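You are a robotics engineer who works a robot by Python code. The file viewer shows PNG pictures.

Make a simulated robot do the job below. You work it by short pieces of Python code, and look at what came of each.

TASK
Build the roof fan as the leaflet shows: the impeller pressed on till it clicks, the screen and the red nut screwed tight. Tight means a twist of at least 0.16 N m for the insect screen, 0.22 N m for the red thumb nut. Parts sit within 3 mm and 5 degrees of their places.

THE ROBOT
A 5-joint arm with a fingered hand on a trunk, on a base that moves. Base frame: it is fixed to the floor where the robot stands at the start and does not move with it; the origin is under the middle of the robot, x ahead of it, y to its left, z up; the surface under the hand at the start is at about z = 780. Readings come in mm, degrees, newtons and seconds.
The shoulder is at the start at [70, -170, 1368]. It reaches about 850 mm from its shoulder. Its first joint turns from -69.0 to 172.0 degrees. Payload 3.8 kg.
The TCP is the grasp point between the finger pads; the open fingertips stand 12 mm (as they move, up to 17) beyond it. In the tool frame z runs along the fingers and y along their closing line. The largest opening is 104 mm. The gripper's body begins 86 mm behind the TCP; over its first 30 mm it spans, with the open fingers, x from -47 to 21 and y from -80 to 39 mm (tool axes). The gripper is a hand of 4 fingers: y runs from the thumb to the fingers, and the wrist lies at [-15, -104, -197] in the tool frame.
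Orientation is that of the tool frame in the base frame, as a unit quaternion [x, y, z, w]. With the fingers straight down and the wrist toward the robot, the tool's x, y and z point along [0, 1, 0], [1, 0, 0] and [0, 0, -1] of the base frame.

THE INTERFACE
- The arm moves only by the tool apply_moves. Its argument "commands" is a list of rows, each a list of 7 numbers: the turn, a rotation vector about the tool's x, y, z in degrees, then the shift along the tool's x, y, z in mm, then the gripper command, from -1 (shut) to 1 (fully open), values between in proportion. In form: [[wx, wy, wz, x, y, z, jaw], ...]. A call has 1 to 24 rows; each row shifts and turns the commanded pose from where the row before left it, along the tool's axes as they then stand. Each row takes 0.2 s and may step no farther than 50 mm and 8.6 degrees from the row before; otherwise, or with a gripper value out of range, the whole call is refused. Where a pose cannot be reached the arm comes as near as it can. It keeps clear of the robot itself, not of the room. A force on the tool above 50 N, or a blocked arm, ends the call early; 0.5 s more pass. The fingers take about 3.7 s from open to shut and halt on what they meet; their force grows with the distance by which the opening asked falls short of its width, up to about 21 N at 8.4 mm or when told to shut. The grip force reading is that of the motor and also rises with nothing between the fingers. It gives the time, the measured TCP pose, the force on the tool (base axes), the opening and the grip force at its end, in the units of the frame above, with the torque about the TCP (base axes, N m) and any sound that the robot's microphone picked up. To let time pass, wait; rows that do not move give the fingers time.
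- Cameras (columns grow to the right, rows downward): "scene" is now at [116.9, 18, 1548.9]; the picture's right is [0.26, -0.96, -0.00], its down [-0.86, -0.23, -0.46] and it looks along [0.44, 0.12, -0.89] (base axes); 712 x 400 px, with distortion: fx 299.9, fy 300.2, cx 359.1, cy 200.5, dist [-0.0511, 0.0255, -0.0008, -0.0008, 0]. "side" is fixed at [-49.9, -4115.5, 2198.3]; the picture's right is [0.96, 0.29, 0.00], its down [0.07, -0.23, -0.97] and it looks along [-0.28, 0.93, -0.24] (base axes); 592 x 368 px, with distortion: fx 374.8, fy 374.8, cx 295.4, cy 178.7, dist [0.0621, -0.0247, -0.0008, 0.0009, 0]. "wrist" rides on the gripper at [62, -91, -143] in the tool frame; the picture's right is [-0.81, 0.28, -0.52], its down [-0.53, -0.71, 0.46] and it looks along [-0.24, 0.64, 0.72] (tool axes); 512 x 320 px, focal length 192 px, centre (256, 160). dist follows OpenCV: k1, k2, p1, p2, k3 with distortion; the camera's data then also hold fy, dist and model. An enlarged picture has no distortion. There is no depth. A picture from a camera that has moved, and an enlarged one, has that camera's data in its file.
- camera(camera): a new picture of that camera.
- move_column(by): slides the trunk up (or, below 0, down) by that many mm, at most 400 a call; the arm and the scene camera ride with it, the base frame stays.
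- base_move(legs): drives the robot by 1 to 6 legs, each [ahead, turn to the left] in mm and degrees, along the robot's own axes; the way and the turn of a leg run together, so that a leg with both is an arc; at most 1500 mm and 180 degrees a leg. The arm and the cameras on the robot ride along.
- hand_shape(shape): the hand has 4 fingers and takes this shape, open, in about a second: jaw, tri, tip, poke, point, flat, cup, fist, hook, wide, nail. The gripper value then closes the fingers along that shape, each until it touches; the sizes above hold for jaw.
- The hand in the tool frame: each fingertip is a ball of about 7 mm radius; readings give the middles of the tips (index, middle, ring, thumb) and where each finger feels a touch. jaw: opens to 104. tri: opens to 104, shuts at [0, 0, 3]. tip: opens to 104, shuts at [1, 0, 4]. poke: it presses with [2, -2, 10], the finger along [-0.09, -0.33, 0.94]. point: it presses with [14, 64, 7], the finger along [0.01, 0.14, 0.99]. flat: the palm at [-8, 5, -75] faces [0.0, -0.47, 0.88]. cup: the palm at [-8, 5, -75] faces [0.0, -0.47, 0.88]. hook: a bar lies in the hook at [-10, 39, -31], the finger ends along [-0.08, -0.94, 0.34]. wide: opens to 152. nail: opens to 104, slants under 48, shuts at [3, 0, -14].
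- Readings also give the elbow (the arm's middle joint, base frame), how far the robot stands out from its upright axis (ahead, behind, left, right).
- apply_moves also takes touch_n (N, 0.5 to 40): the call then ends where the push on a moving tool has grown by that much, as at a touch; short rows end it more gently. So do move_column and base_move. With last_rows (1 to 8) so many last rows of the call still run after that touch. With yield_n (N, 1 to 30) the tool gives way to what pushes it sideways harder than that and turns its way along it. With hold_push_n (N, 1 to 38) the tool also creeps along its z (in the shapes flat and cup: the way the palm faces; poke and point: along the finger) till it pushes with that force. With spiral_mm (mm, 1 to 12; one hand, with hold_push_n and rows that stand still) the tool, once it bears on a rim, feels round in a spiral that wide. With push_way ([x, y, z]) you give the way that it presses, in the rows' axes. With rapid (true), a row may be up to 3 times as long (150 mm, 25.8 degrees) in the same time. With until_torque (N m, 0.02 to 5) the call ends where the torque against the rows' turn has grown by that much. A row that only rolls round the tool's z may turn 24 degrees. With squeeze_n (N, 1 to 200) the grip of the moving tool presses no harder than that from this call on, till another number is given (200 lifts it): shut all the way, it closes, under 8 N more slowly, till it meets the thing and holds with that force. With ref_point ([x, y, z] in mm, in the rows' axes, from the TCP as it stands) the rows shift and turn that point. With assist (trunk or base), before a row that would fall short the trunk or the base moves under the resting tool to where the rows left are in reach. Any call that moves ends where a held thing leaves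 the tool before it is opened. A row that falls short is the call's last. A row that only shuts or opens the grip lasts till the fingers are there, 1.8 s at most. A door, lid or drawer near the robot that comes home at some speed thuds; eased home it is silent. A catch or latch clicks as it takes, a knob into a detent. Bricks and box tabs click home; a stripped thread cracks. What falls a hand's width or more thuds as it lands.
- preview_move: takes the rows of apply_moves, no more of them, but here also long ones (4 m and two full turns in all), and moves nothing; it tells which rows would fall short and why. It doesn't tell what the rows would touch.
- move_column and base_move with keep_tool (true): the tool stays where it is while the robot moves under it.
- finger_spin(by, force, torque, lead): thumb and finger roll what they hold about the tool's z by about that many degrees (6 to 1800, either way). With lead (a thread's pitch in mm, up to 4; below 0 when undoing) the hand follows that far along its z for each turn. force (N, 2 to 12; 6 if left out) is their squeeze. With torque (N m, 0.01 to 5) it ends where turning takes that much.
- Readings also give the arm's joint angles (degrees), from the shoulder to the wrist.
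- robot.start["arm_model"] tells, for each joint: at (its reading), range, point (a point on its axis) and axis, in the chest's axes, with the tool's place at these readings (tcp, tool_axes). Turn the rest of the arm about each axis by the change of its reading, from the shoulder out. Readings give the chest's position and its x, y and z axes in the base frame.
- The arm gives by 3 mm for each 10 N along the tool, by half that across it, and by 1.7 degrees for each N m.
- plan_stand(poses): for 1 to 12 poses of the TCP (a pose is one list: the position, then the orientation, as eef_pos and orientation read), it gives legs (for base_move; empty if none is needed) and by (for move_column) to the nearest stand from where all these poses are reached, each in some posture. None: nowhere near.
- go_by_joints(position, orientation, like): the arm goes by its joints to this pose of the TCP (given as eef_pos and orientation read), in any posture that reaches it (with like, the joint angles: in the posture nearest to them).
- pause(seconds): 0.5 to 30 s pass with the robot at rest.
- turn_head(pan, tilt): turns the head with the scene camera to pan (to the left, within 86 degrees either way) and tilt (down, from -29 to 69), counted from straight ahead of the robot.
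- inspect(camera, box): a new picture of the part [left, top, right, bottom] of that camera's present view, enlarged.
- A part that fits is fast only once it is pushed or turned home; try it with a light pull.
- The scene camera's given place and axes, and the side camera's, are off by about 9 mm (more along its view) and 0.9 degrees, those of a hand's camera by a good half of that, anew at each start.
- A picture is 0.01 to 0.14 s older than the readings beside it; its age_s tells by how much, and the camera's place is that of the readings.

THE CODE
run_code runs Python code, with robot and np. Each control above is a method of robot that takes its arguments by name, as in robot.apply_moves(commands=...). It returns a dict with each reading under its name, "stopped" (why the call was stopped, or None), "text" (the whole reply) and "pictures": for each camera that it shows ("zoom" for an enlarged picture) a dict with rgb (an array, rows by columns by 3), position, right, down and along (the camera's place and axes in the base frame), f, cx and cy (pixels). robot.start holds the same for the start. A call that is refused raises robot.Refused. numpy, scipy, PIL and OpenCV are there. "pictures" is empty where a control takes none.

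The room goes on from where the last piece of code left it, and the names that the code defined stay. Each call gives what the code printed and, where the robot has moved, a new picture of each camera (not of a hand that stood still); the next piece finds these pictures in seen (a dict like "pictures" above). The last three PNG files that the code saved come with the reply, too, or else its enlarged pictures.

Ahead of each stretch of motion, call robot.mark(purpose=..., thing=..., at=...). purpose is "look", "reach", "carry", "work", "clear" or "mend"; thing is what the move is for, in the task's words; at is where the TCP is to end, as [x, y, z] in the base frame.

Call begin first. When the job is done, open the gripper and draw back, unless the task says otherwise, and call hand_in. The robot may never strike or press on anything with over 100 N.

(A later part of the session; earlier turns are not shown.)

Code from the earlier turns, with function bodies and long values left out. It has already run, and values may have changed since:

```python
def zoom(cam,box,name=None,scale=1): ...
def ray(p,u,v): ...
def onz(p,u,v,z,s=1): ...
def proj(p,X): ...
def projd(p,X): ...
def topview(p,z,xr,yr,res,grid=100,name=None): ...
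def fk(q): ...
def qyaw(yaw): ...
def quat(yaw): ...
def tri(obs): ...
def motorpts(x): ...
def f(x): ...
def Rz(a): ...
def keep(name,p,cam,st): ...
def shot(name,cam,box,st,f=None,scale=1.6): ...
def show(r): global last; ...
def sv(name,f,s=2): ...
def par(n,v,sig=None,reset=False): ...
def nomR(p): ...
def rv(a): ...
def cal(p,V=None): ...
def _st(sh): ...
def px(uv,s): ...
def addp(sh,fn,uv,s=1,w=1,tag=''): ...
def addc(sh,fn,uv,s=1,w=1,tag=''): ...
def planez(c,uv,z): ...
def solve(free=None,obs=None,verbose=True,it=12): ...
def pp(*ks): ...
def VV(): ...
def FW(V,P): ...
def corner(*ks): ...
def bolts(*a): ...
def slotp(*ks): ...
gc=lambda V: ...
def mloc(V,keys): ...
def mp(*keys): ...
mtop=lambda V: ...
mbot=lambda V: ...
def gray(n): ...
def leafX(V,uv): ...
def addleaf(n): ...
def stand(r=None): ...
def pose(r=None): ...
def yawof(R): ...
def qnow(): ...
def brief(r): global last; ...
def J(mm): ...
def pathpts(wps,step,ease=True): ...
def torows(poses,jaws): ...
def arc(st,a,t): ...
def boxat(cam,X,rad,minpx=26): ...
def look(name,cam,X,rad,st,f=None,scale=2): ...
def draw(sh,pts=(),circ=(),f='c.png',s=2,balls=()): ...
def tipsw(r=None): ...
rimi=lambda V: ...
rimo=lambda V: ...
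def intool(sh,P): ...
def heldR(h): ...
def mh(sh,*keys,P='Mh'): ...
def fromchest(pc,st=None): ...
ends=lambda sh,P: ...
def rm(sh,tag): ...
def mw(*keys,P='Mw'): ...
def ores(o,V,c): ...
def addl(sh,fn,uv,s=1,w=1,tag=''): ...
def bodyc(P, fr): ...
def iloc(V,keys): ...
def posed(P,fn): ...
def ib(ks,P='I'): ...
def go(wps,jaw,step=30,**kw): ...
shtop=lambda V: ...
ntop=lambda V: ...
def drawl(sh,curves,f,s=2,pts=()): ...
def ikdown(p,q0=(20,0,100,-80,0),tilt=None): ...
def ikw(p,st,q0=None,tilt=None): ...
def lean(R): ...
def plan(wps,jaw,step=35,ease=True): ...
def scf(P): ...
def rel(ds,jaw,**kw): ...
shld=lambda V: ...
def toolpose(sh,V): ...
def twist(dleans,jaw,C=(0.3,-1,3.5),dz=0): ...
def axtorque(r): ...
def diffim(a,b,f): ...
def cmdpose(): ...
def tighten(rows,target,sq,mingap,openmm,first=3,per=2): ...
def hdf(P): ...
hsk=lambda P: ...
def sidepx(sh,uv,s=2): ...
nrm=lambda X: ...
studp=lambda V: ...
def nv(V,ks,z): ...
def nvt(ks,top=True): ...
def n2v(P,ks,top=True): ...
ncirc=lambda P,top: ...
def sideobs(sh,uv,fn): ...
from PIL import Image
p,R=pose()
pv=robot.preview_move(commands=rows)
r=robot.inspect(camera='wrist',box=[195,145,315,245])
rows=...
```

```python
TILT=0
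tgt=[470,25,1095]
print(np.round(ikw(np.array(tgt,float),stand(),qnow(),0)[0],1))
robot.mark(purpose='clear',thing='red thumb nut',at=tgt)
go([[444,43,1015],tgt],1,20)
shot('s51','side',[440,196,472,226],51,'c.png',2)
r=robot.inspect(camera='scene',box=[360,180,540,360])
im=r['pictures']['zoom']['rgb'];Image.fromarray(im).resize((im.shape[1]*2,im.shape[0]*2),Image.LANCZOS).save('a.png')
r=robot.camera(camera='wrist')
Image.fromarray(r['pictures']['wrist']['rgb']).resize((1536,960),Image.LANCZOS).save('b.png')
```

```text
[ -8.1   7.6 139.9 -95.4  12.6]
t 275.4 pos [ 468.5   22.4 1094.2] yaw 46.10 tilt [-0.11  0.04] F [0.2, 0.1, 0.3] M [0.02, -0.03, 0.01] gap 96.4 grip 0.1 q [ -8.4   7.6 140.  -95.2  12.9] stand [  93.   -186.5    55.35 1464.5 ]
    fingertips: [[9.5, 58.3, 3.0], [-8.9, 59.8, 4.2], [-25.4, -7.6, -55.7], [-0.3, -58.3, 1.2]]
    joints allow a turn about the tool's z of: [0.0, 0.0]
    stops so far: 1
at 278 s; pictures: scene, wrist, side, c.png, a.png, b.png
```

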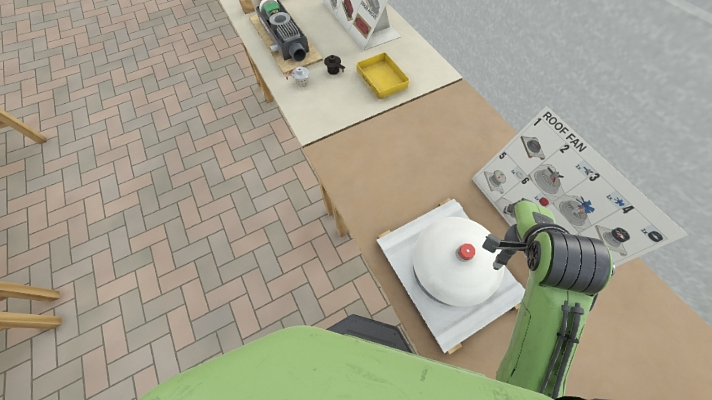

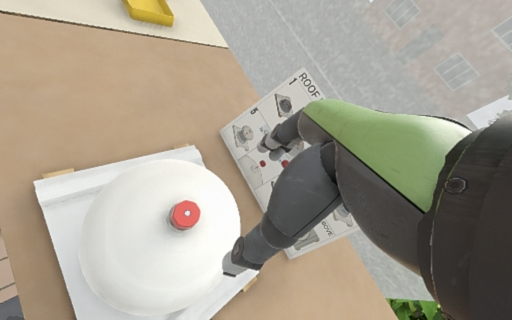

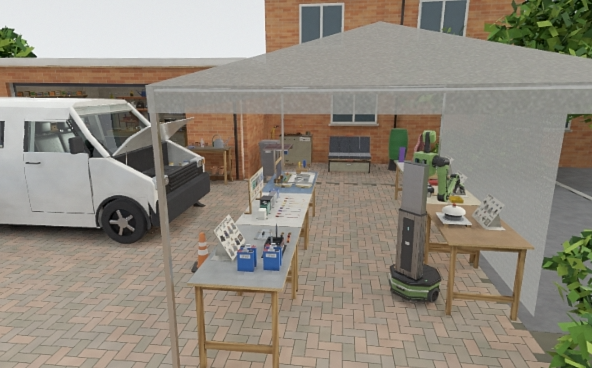

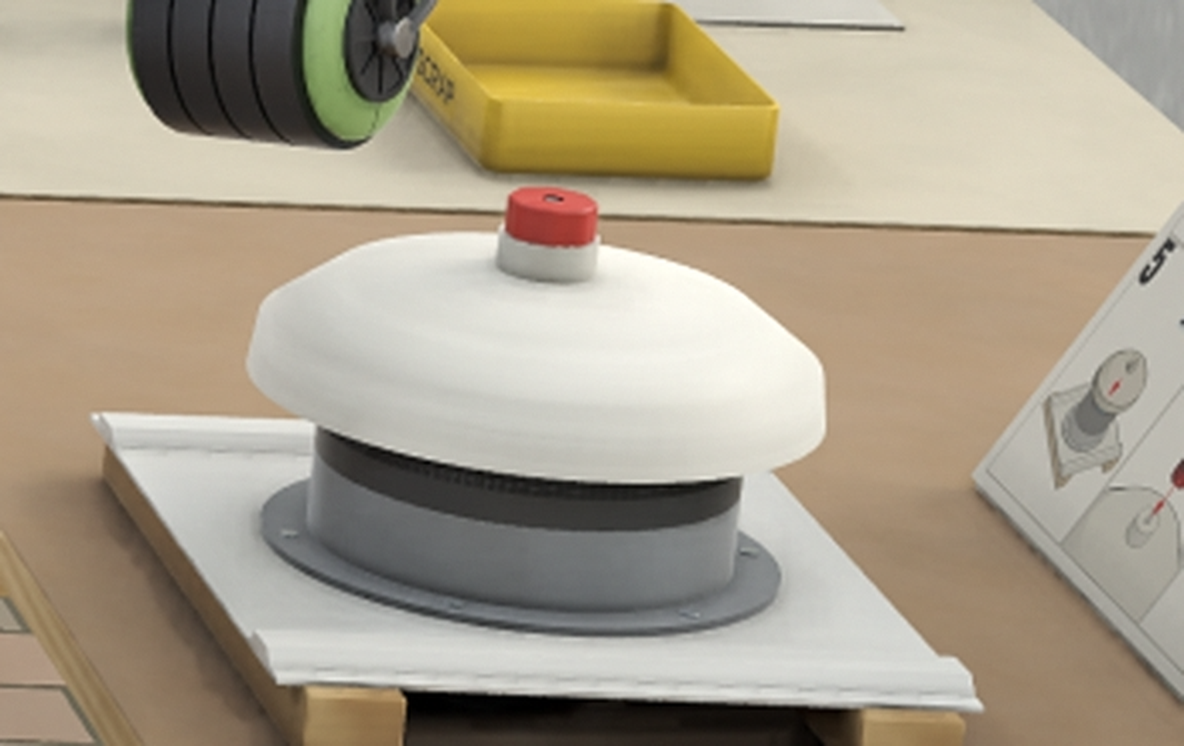

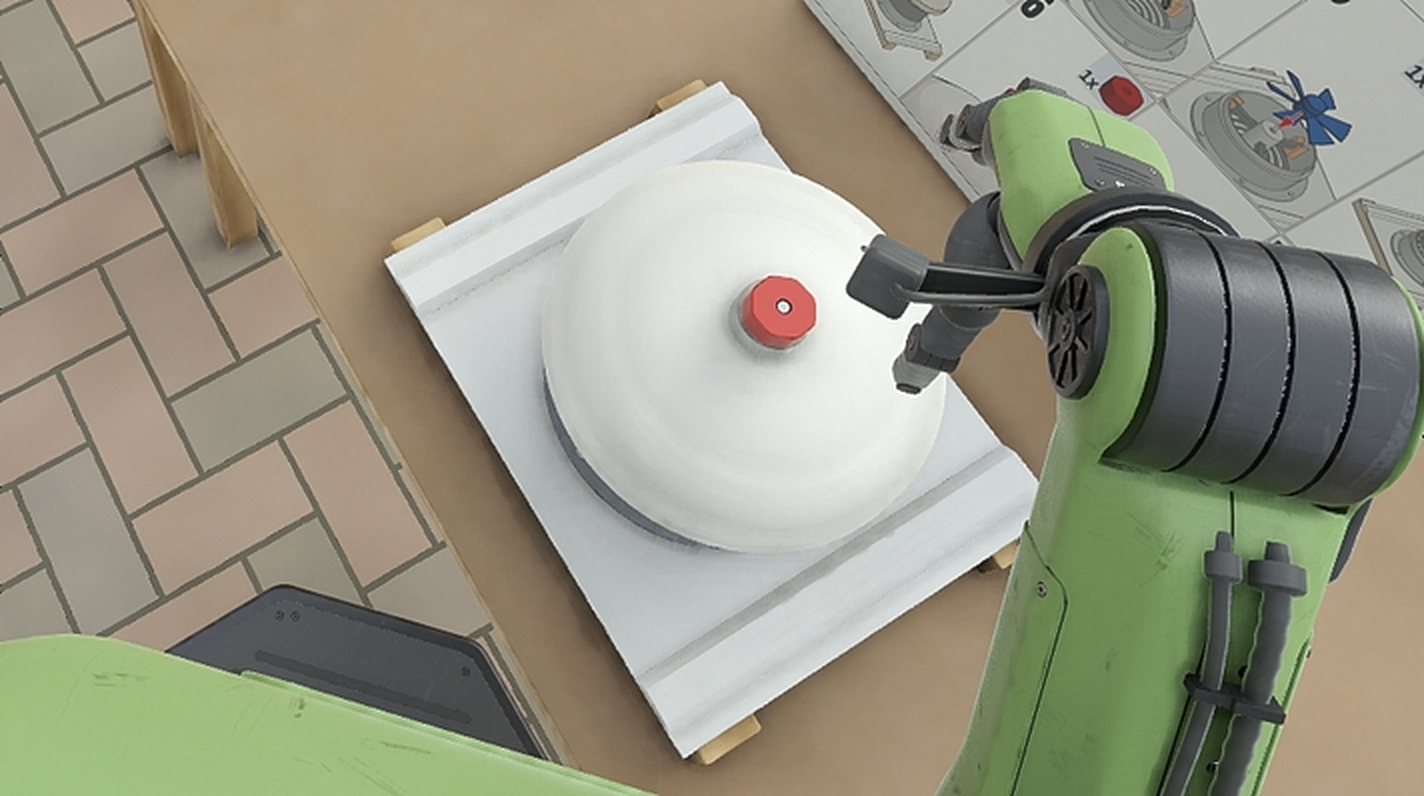

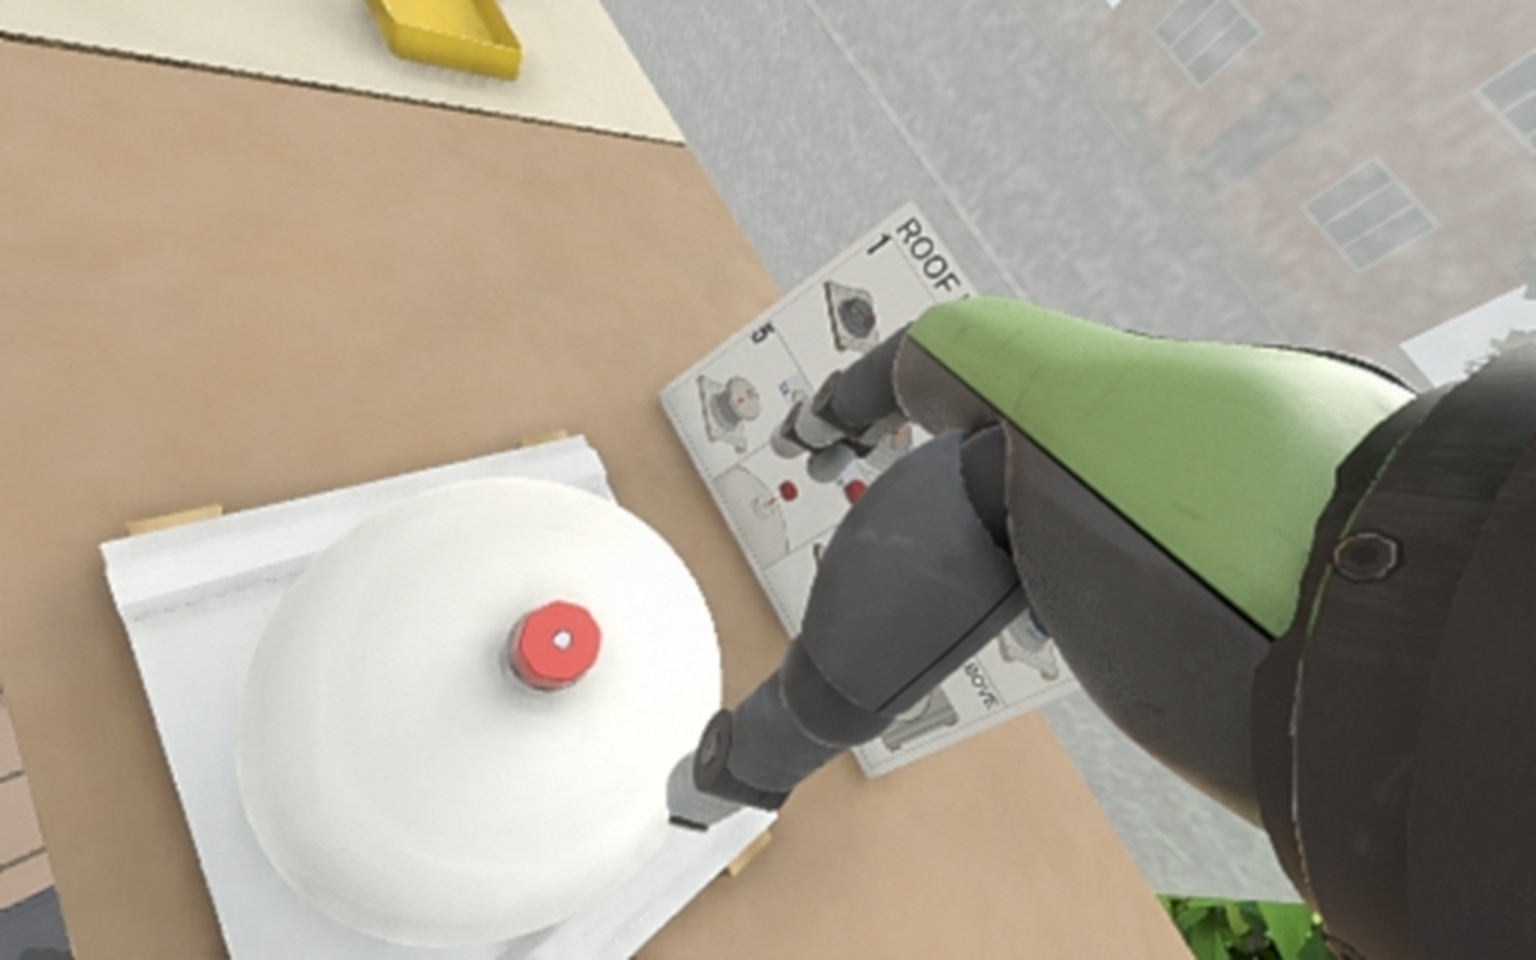

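```python
a=robot.start['pictures']['side']['rgb'];b=robot.camera(camera='side')['pictures']['side']['rgb']
im=np.hstack([a[120:330,370:560],b[120:330,370:560]])
Image.fromarray(im).resize((im.shape[1]*4,im.shape[0]*4),Image.LANCZOS).save('a.png')
Image.fromarray(robot.start['pictures']['scene']['rgb']).resize((1424,800),Image.LANCZOS).save('b.png')
shot('s52','side',[400,160,540,260],52,'c.png',2)
```

```text
at 282 s; pictures: a.png, b.png, c.png
```

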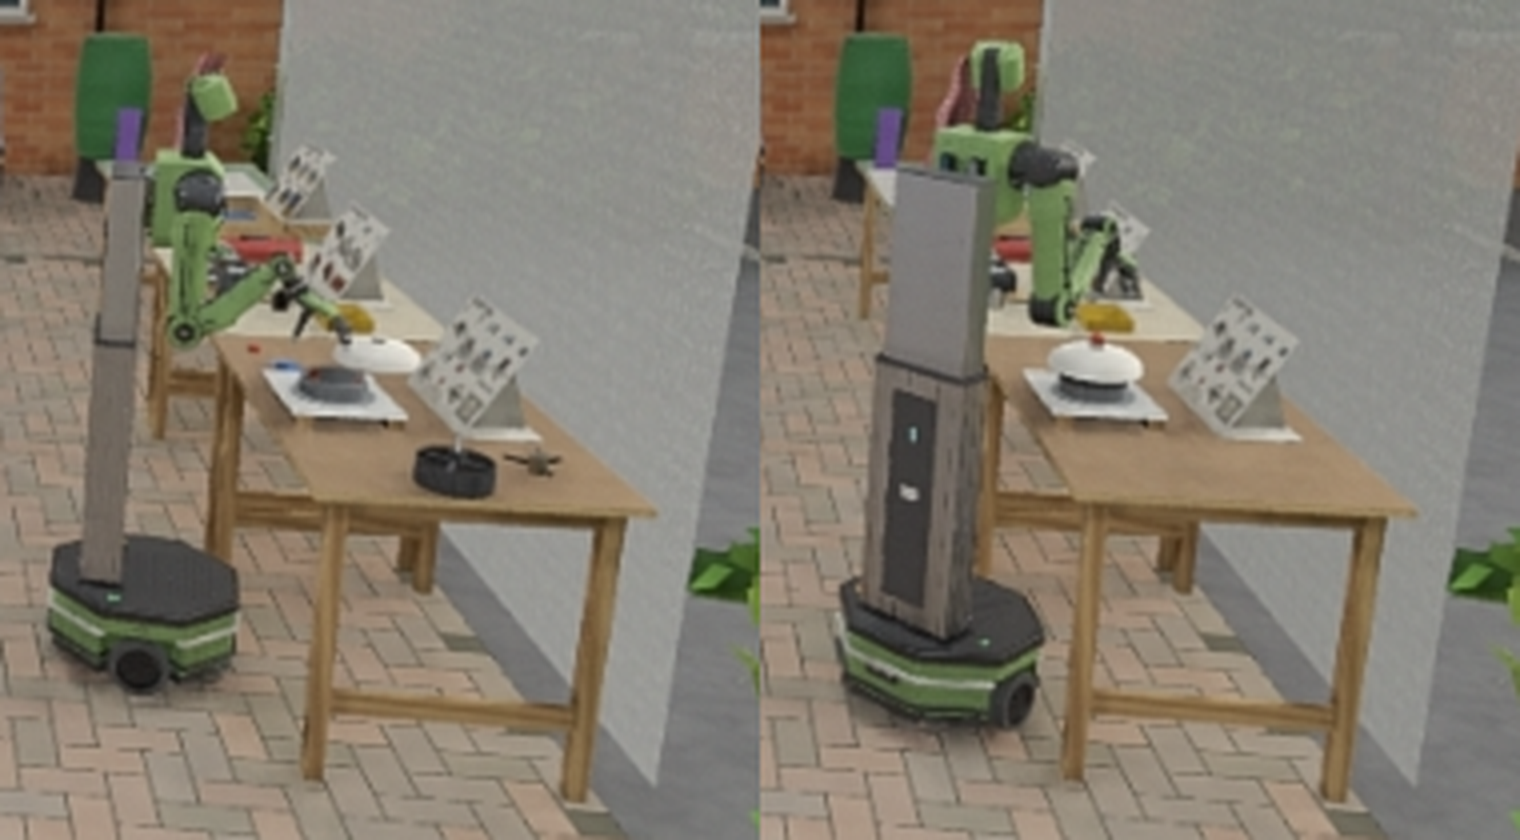

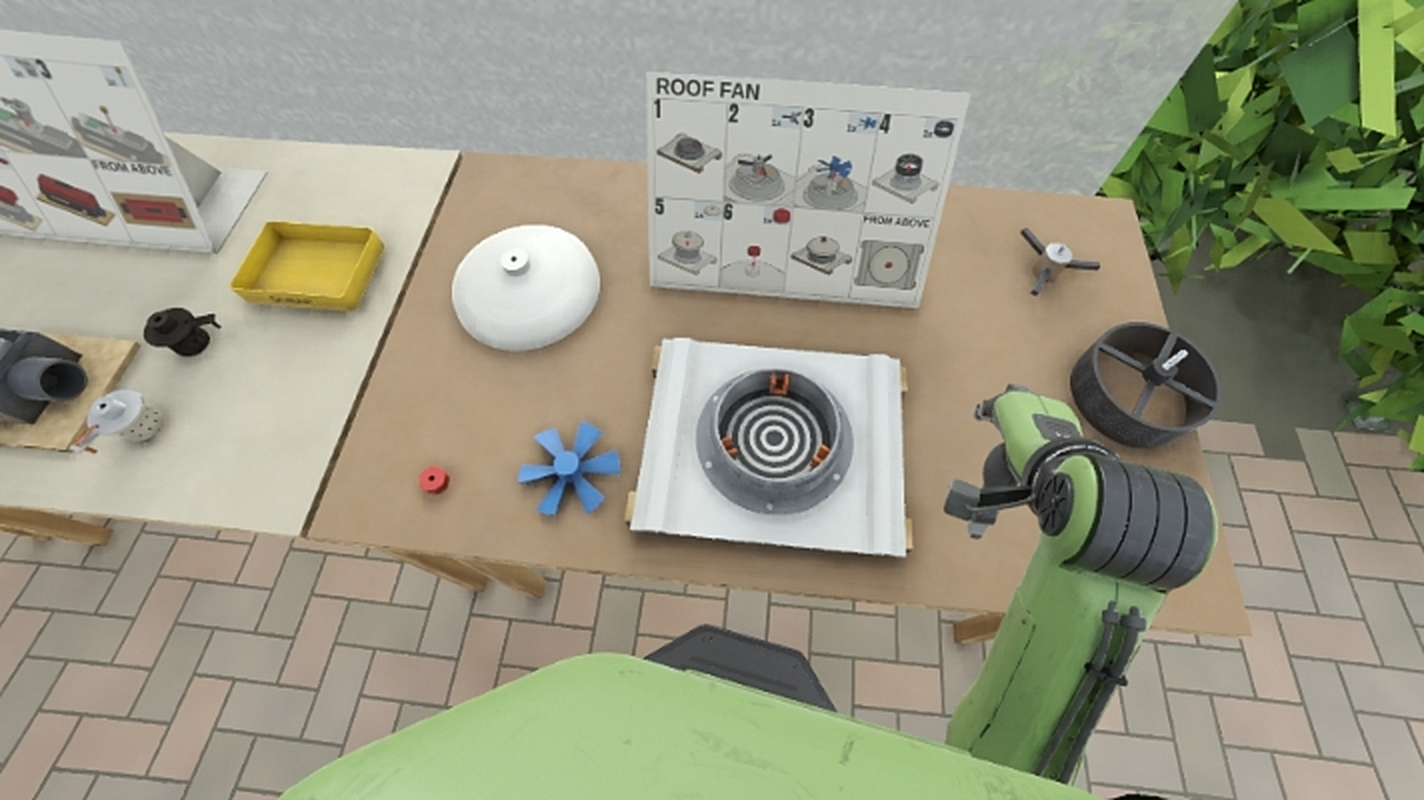

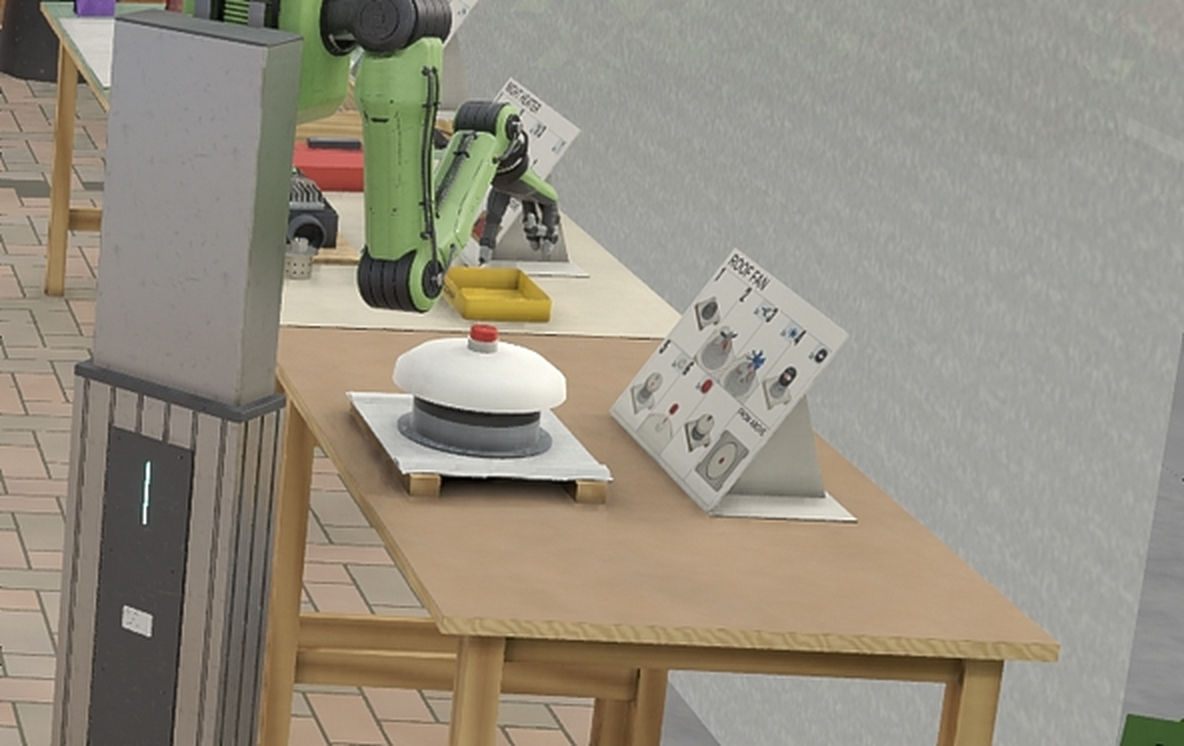

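Request:
hand_in()

```text
Handed in.
```

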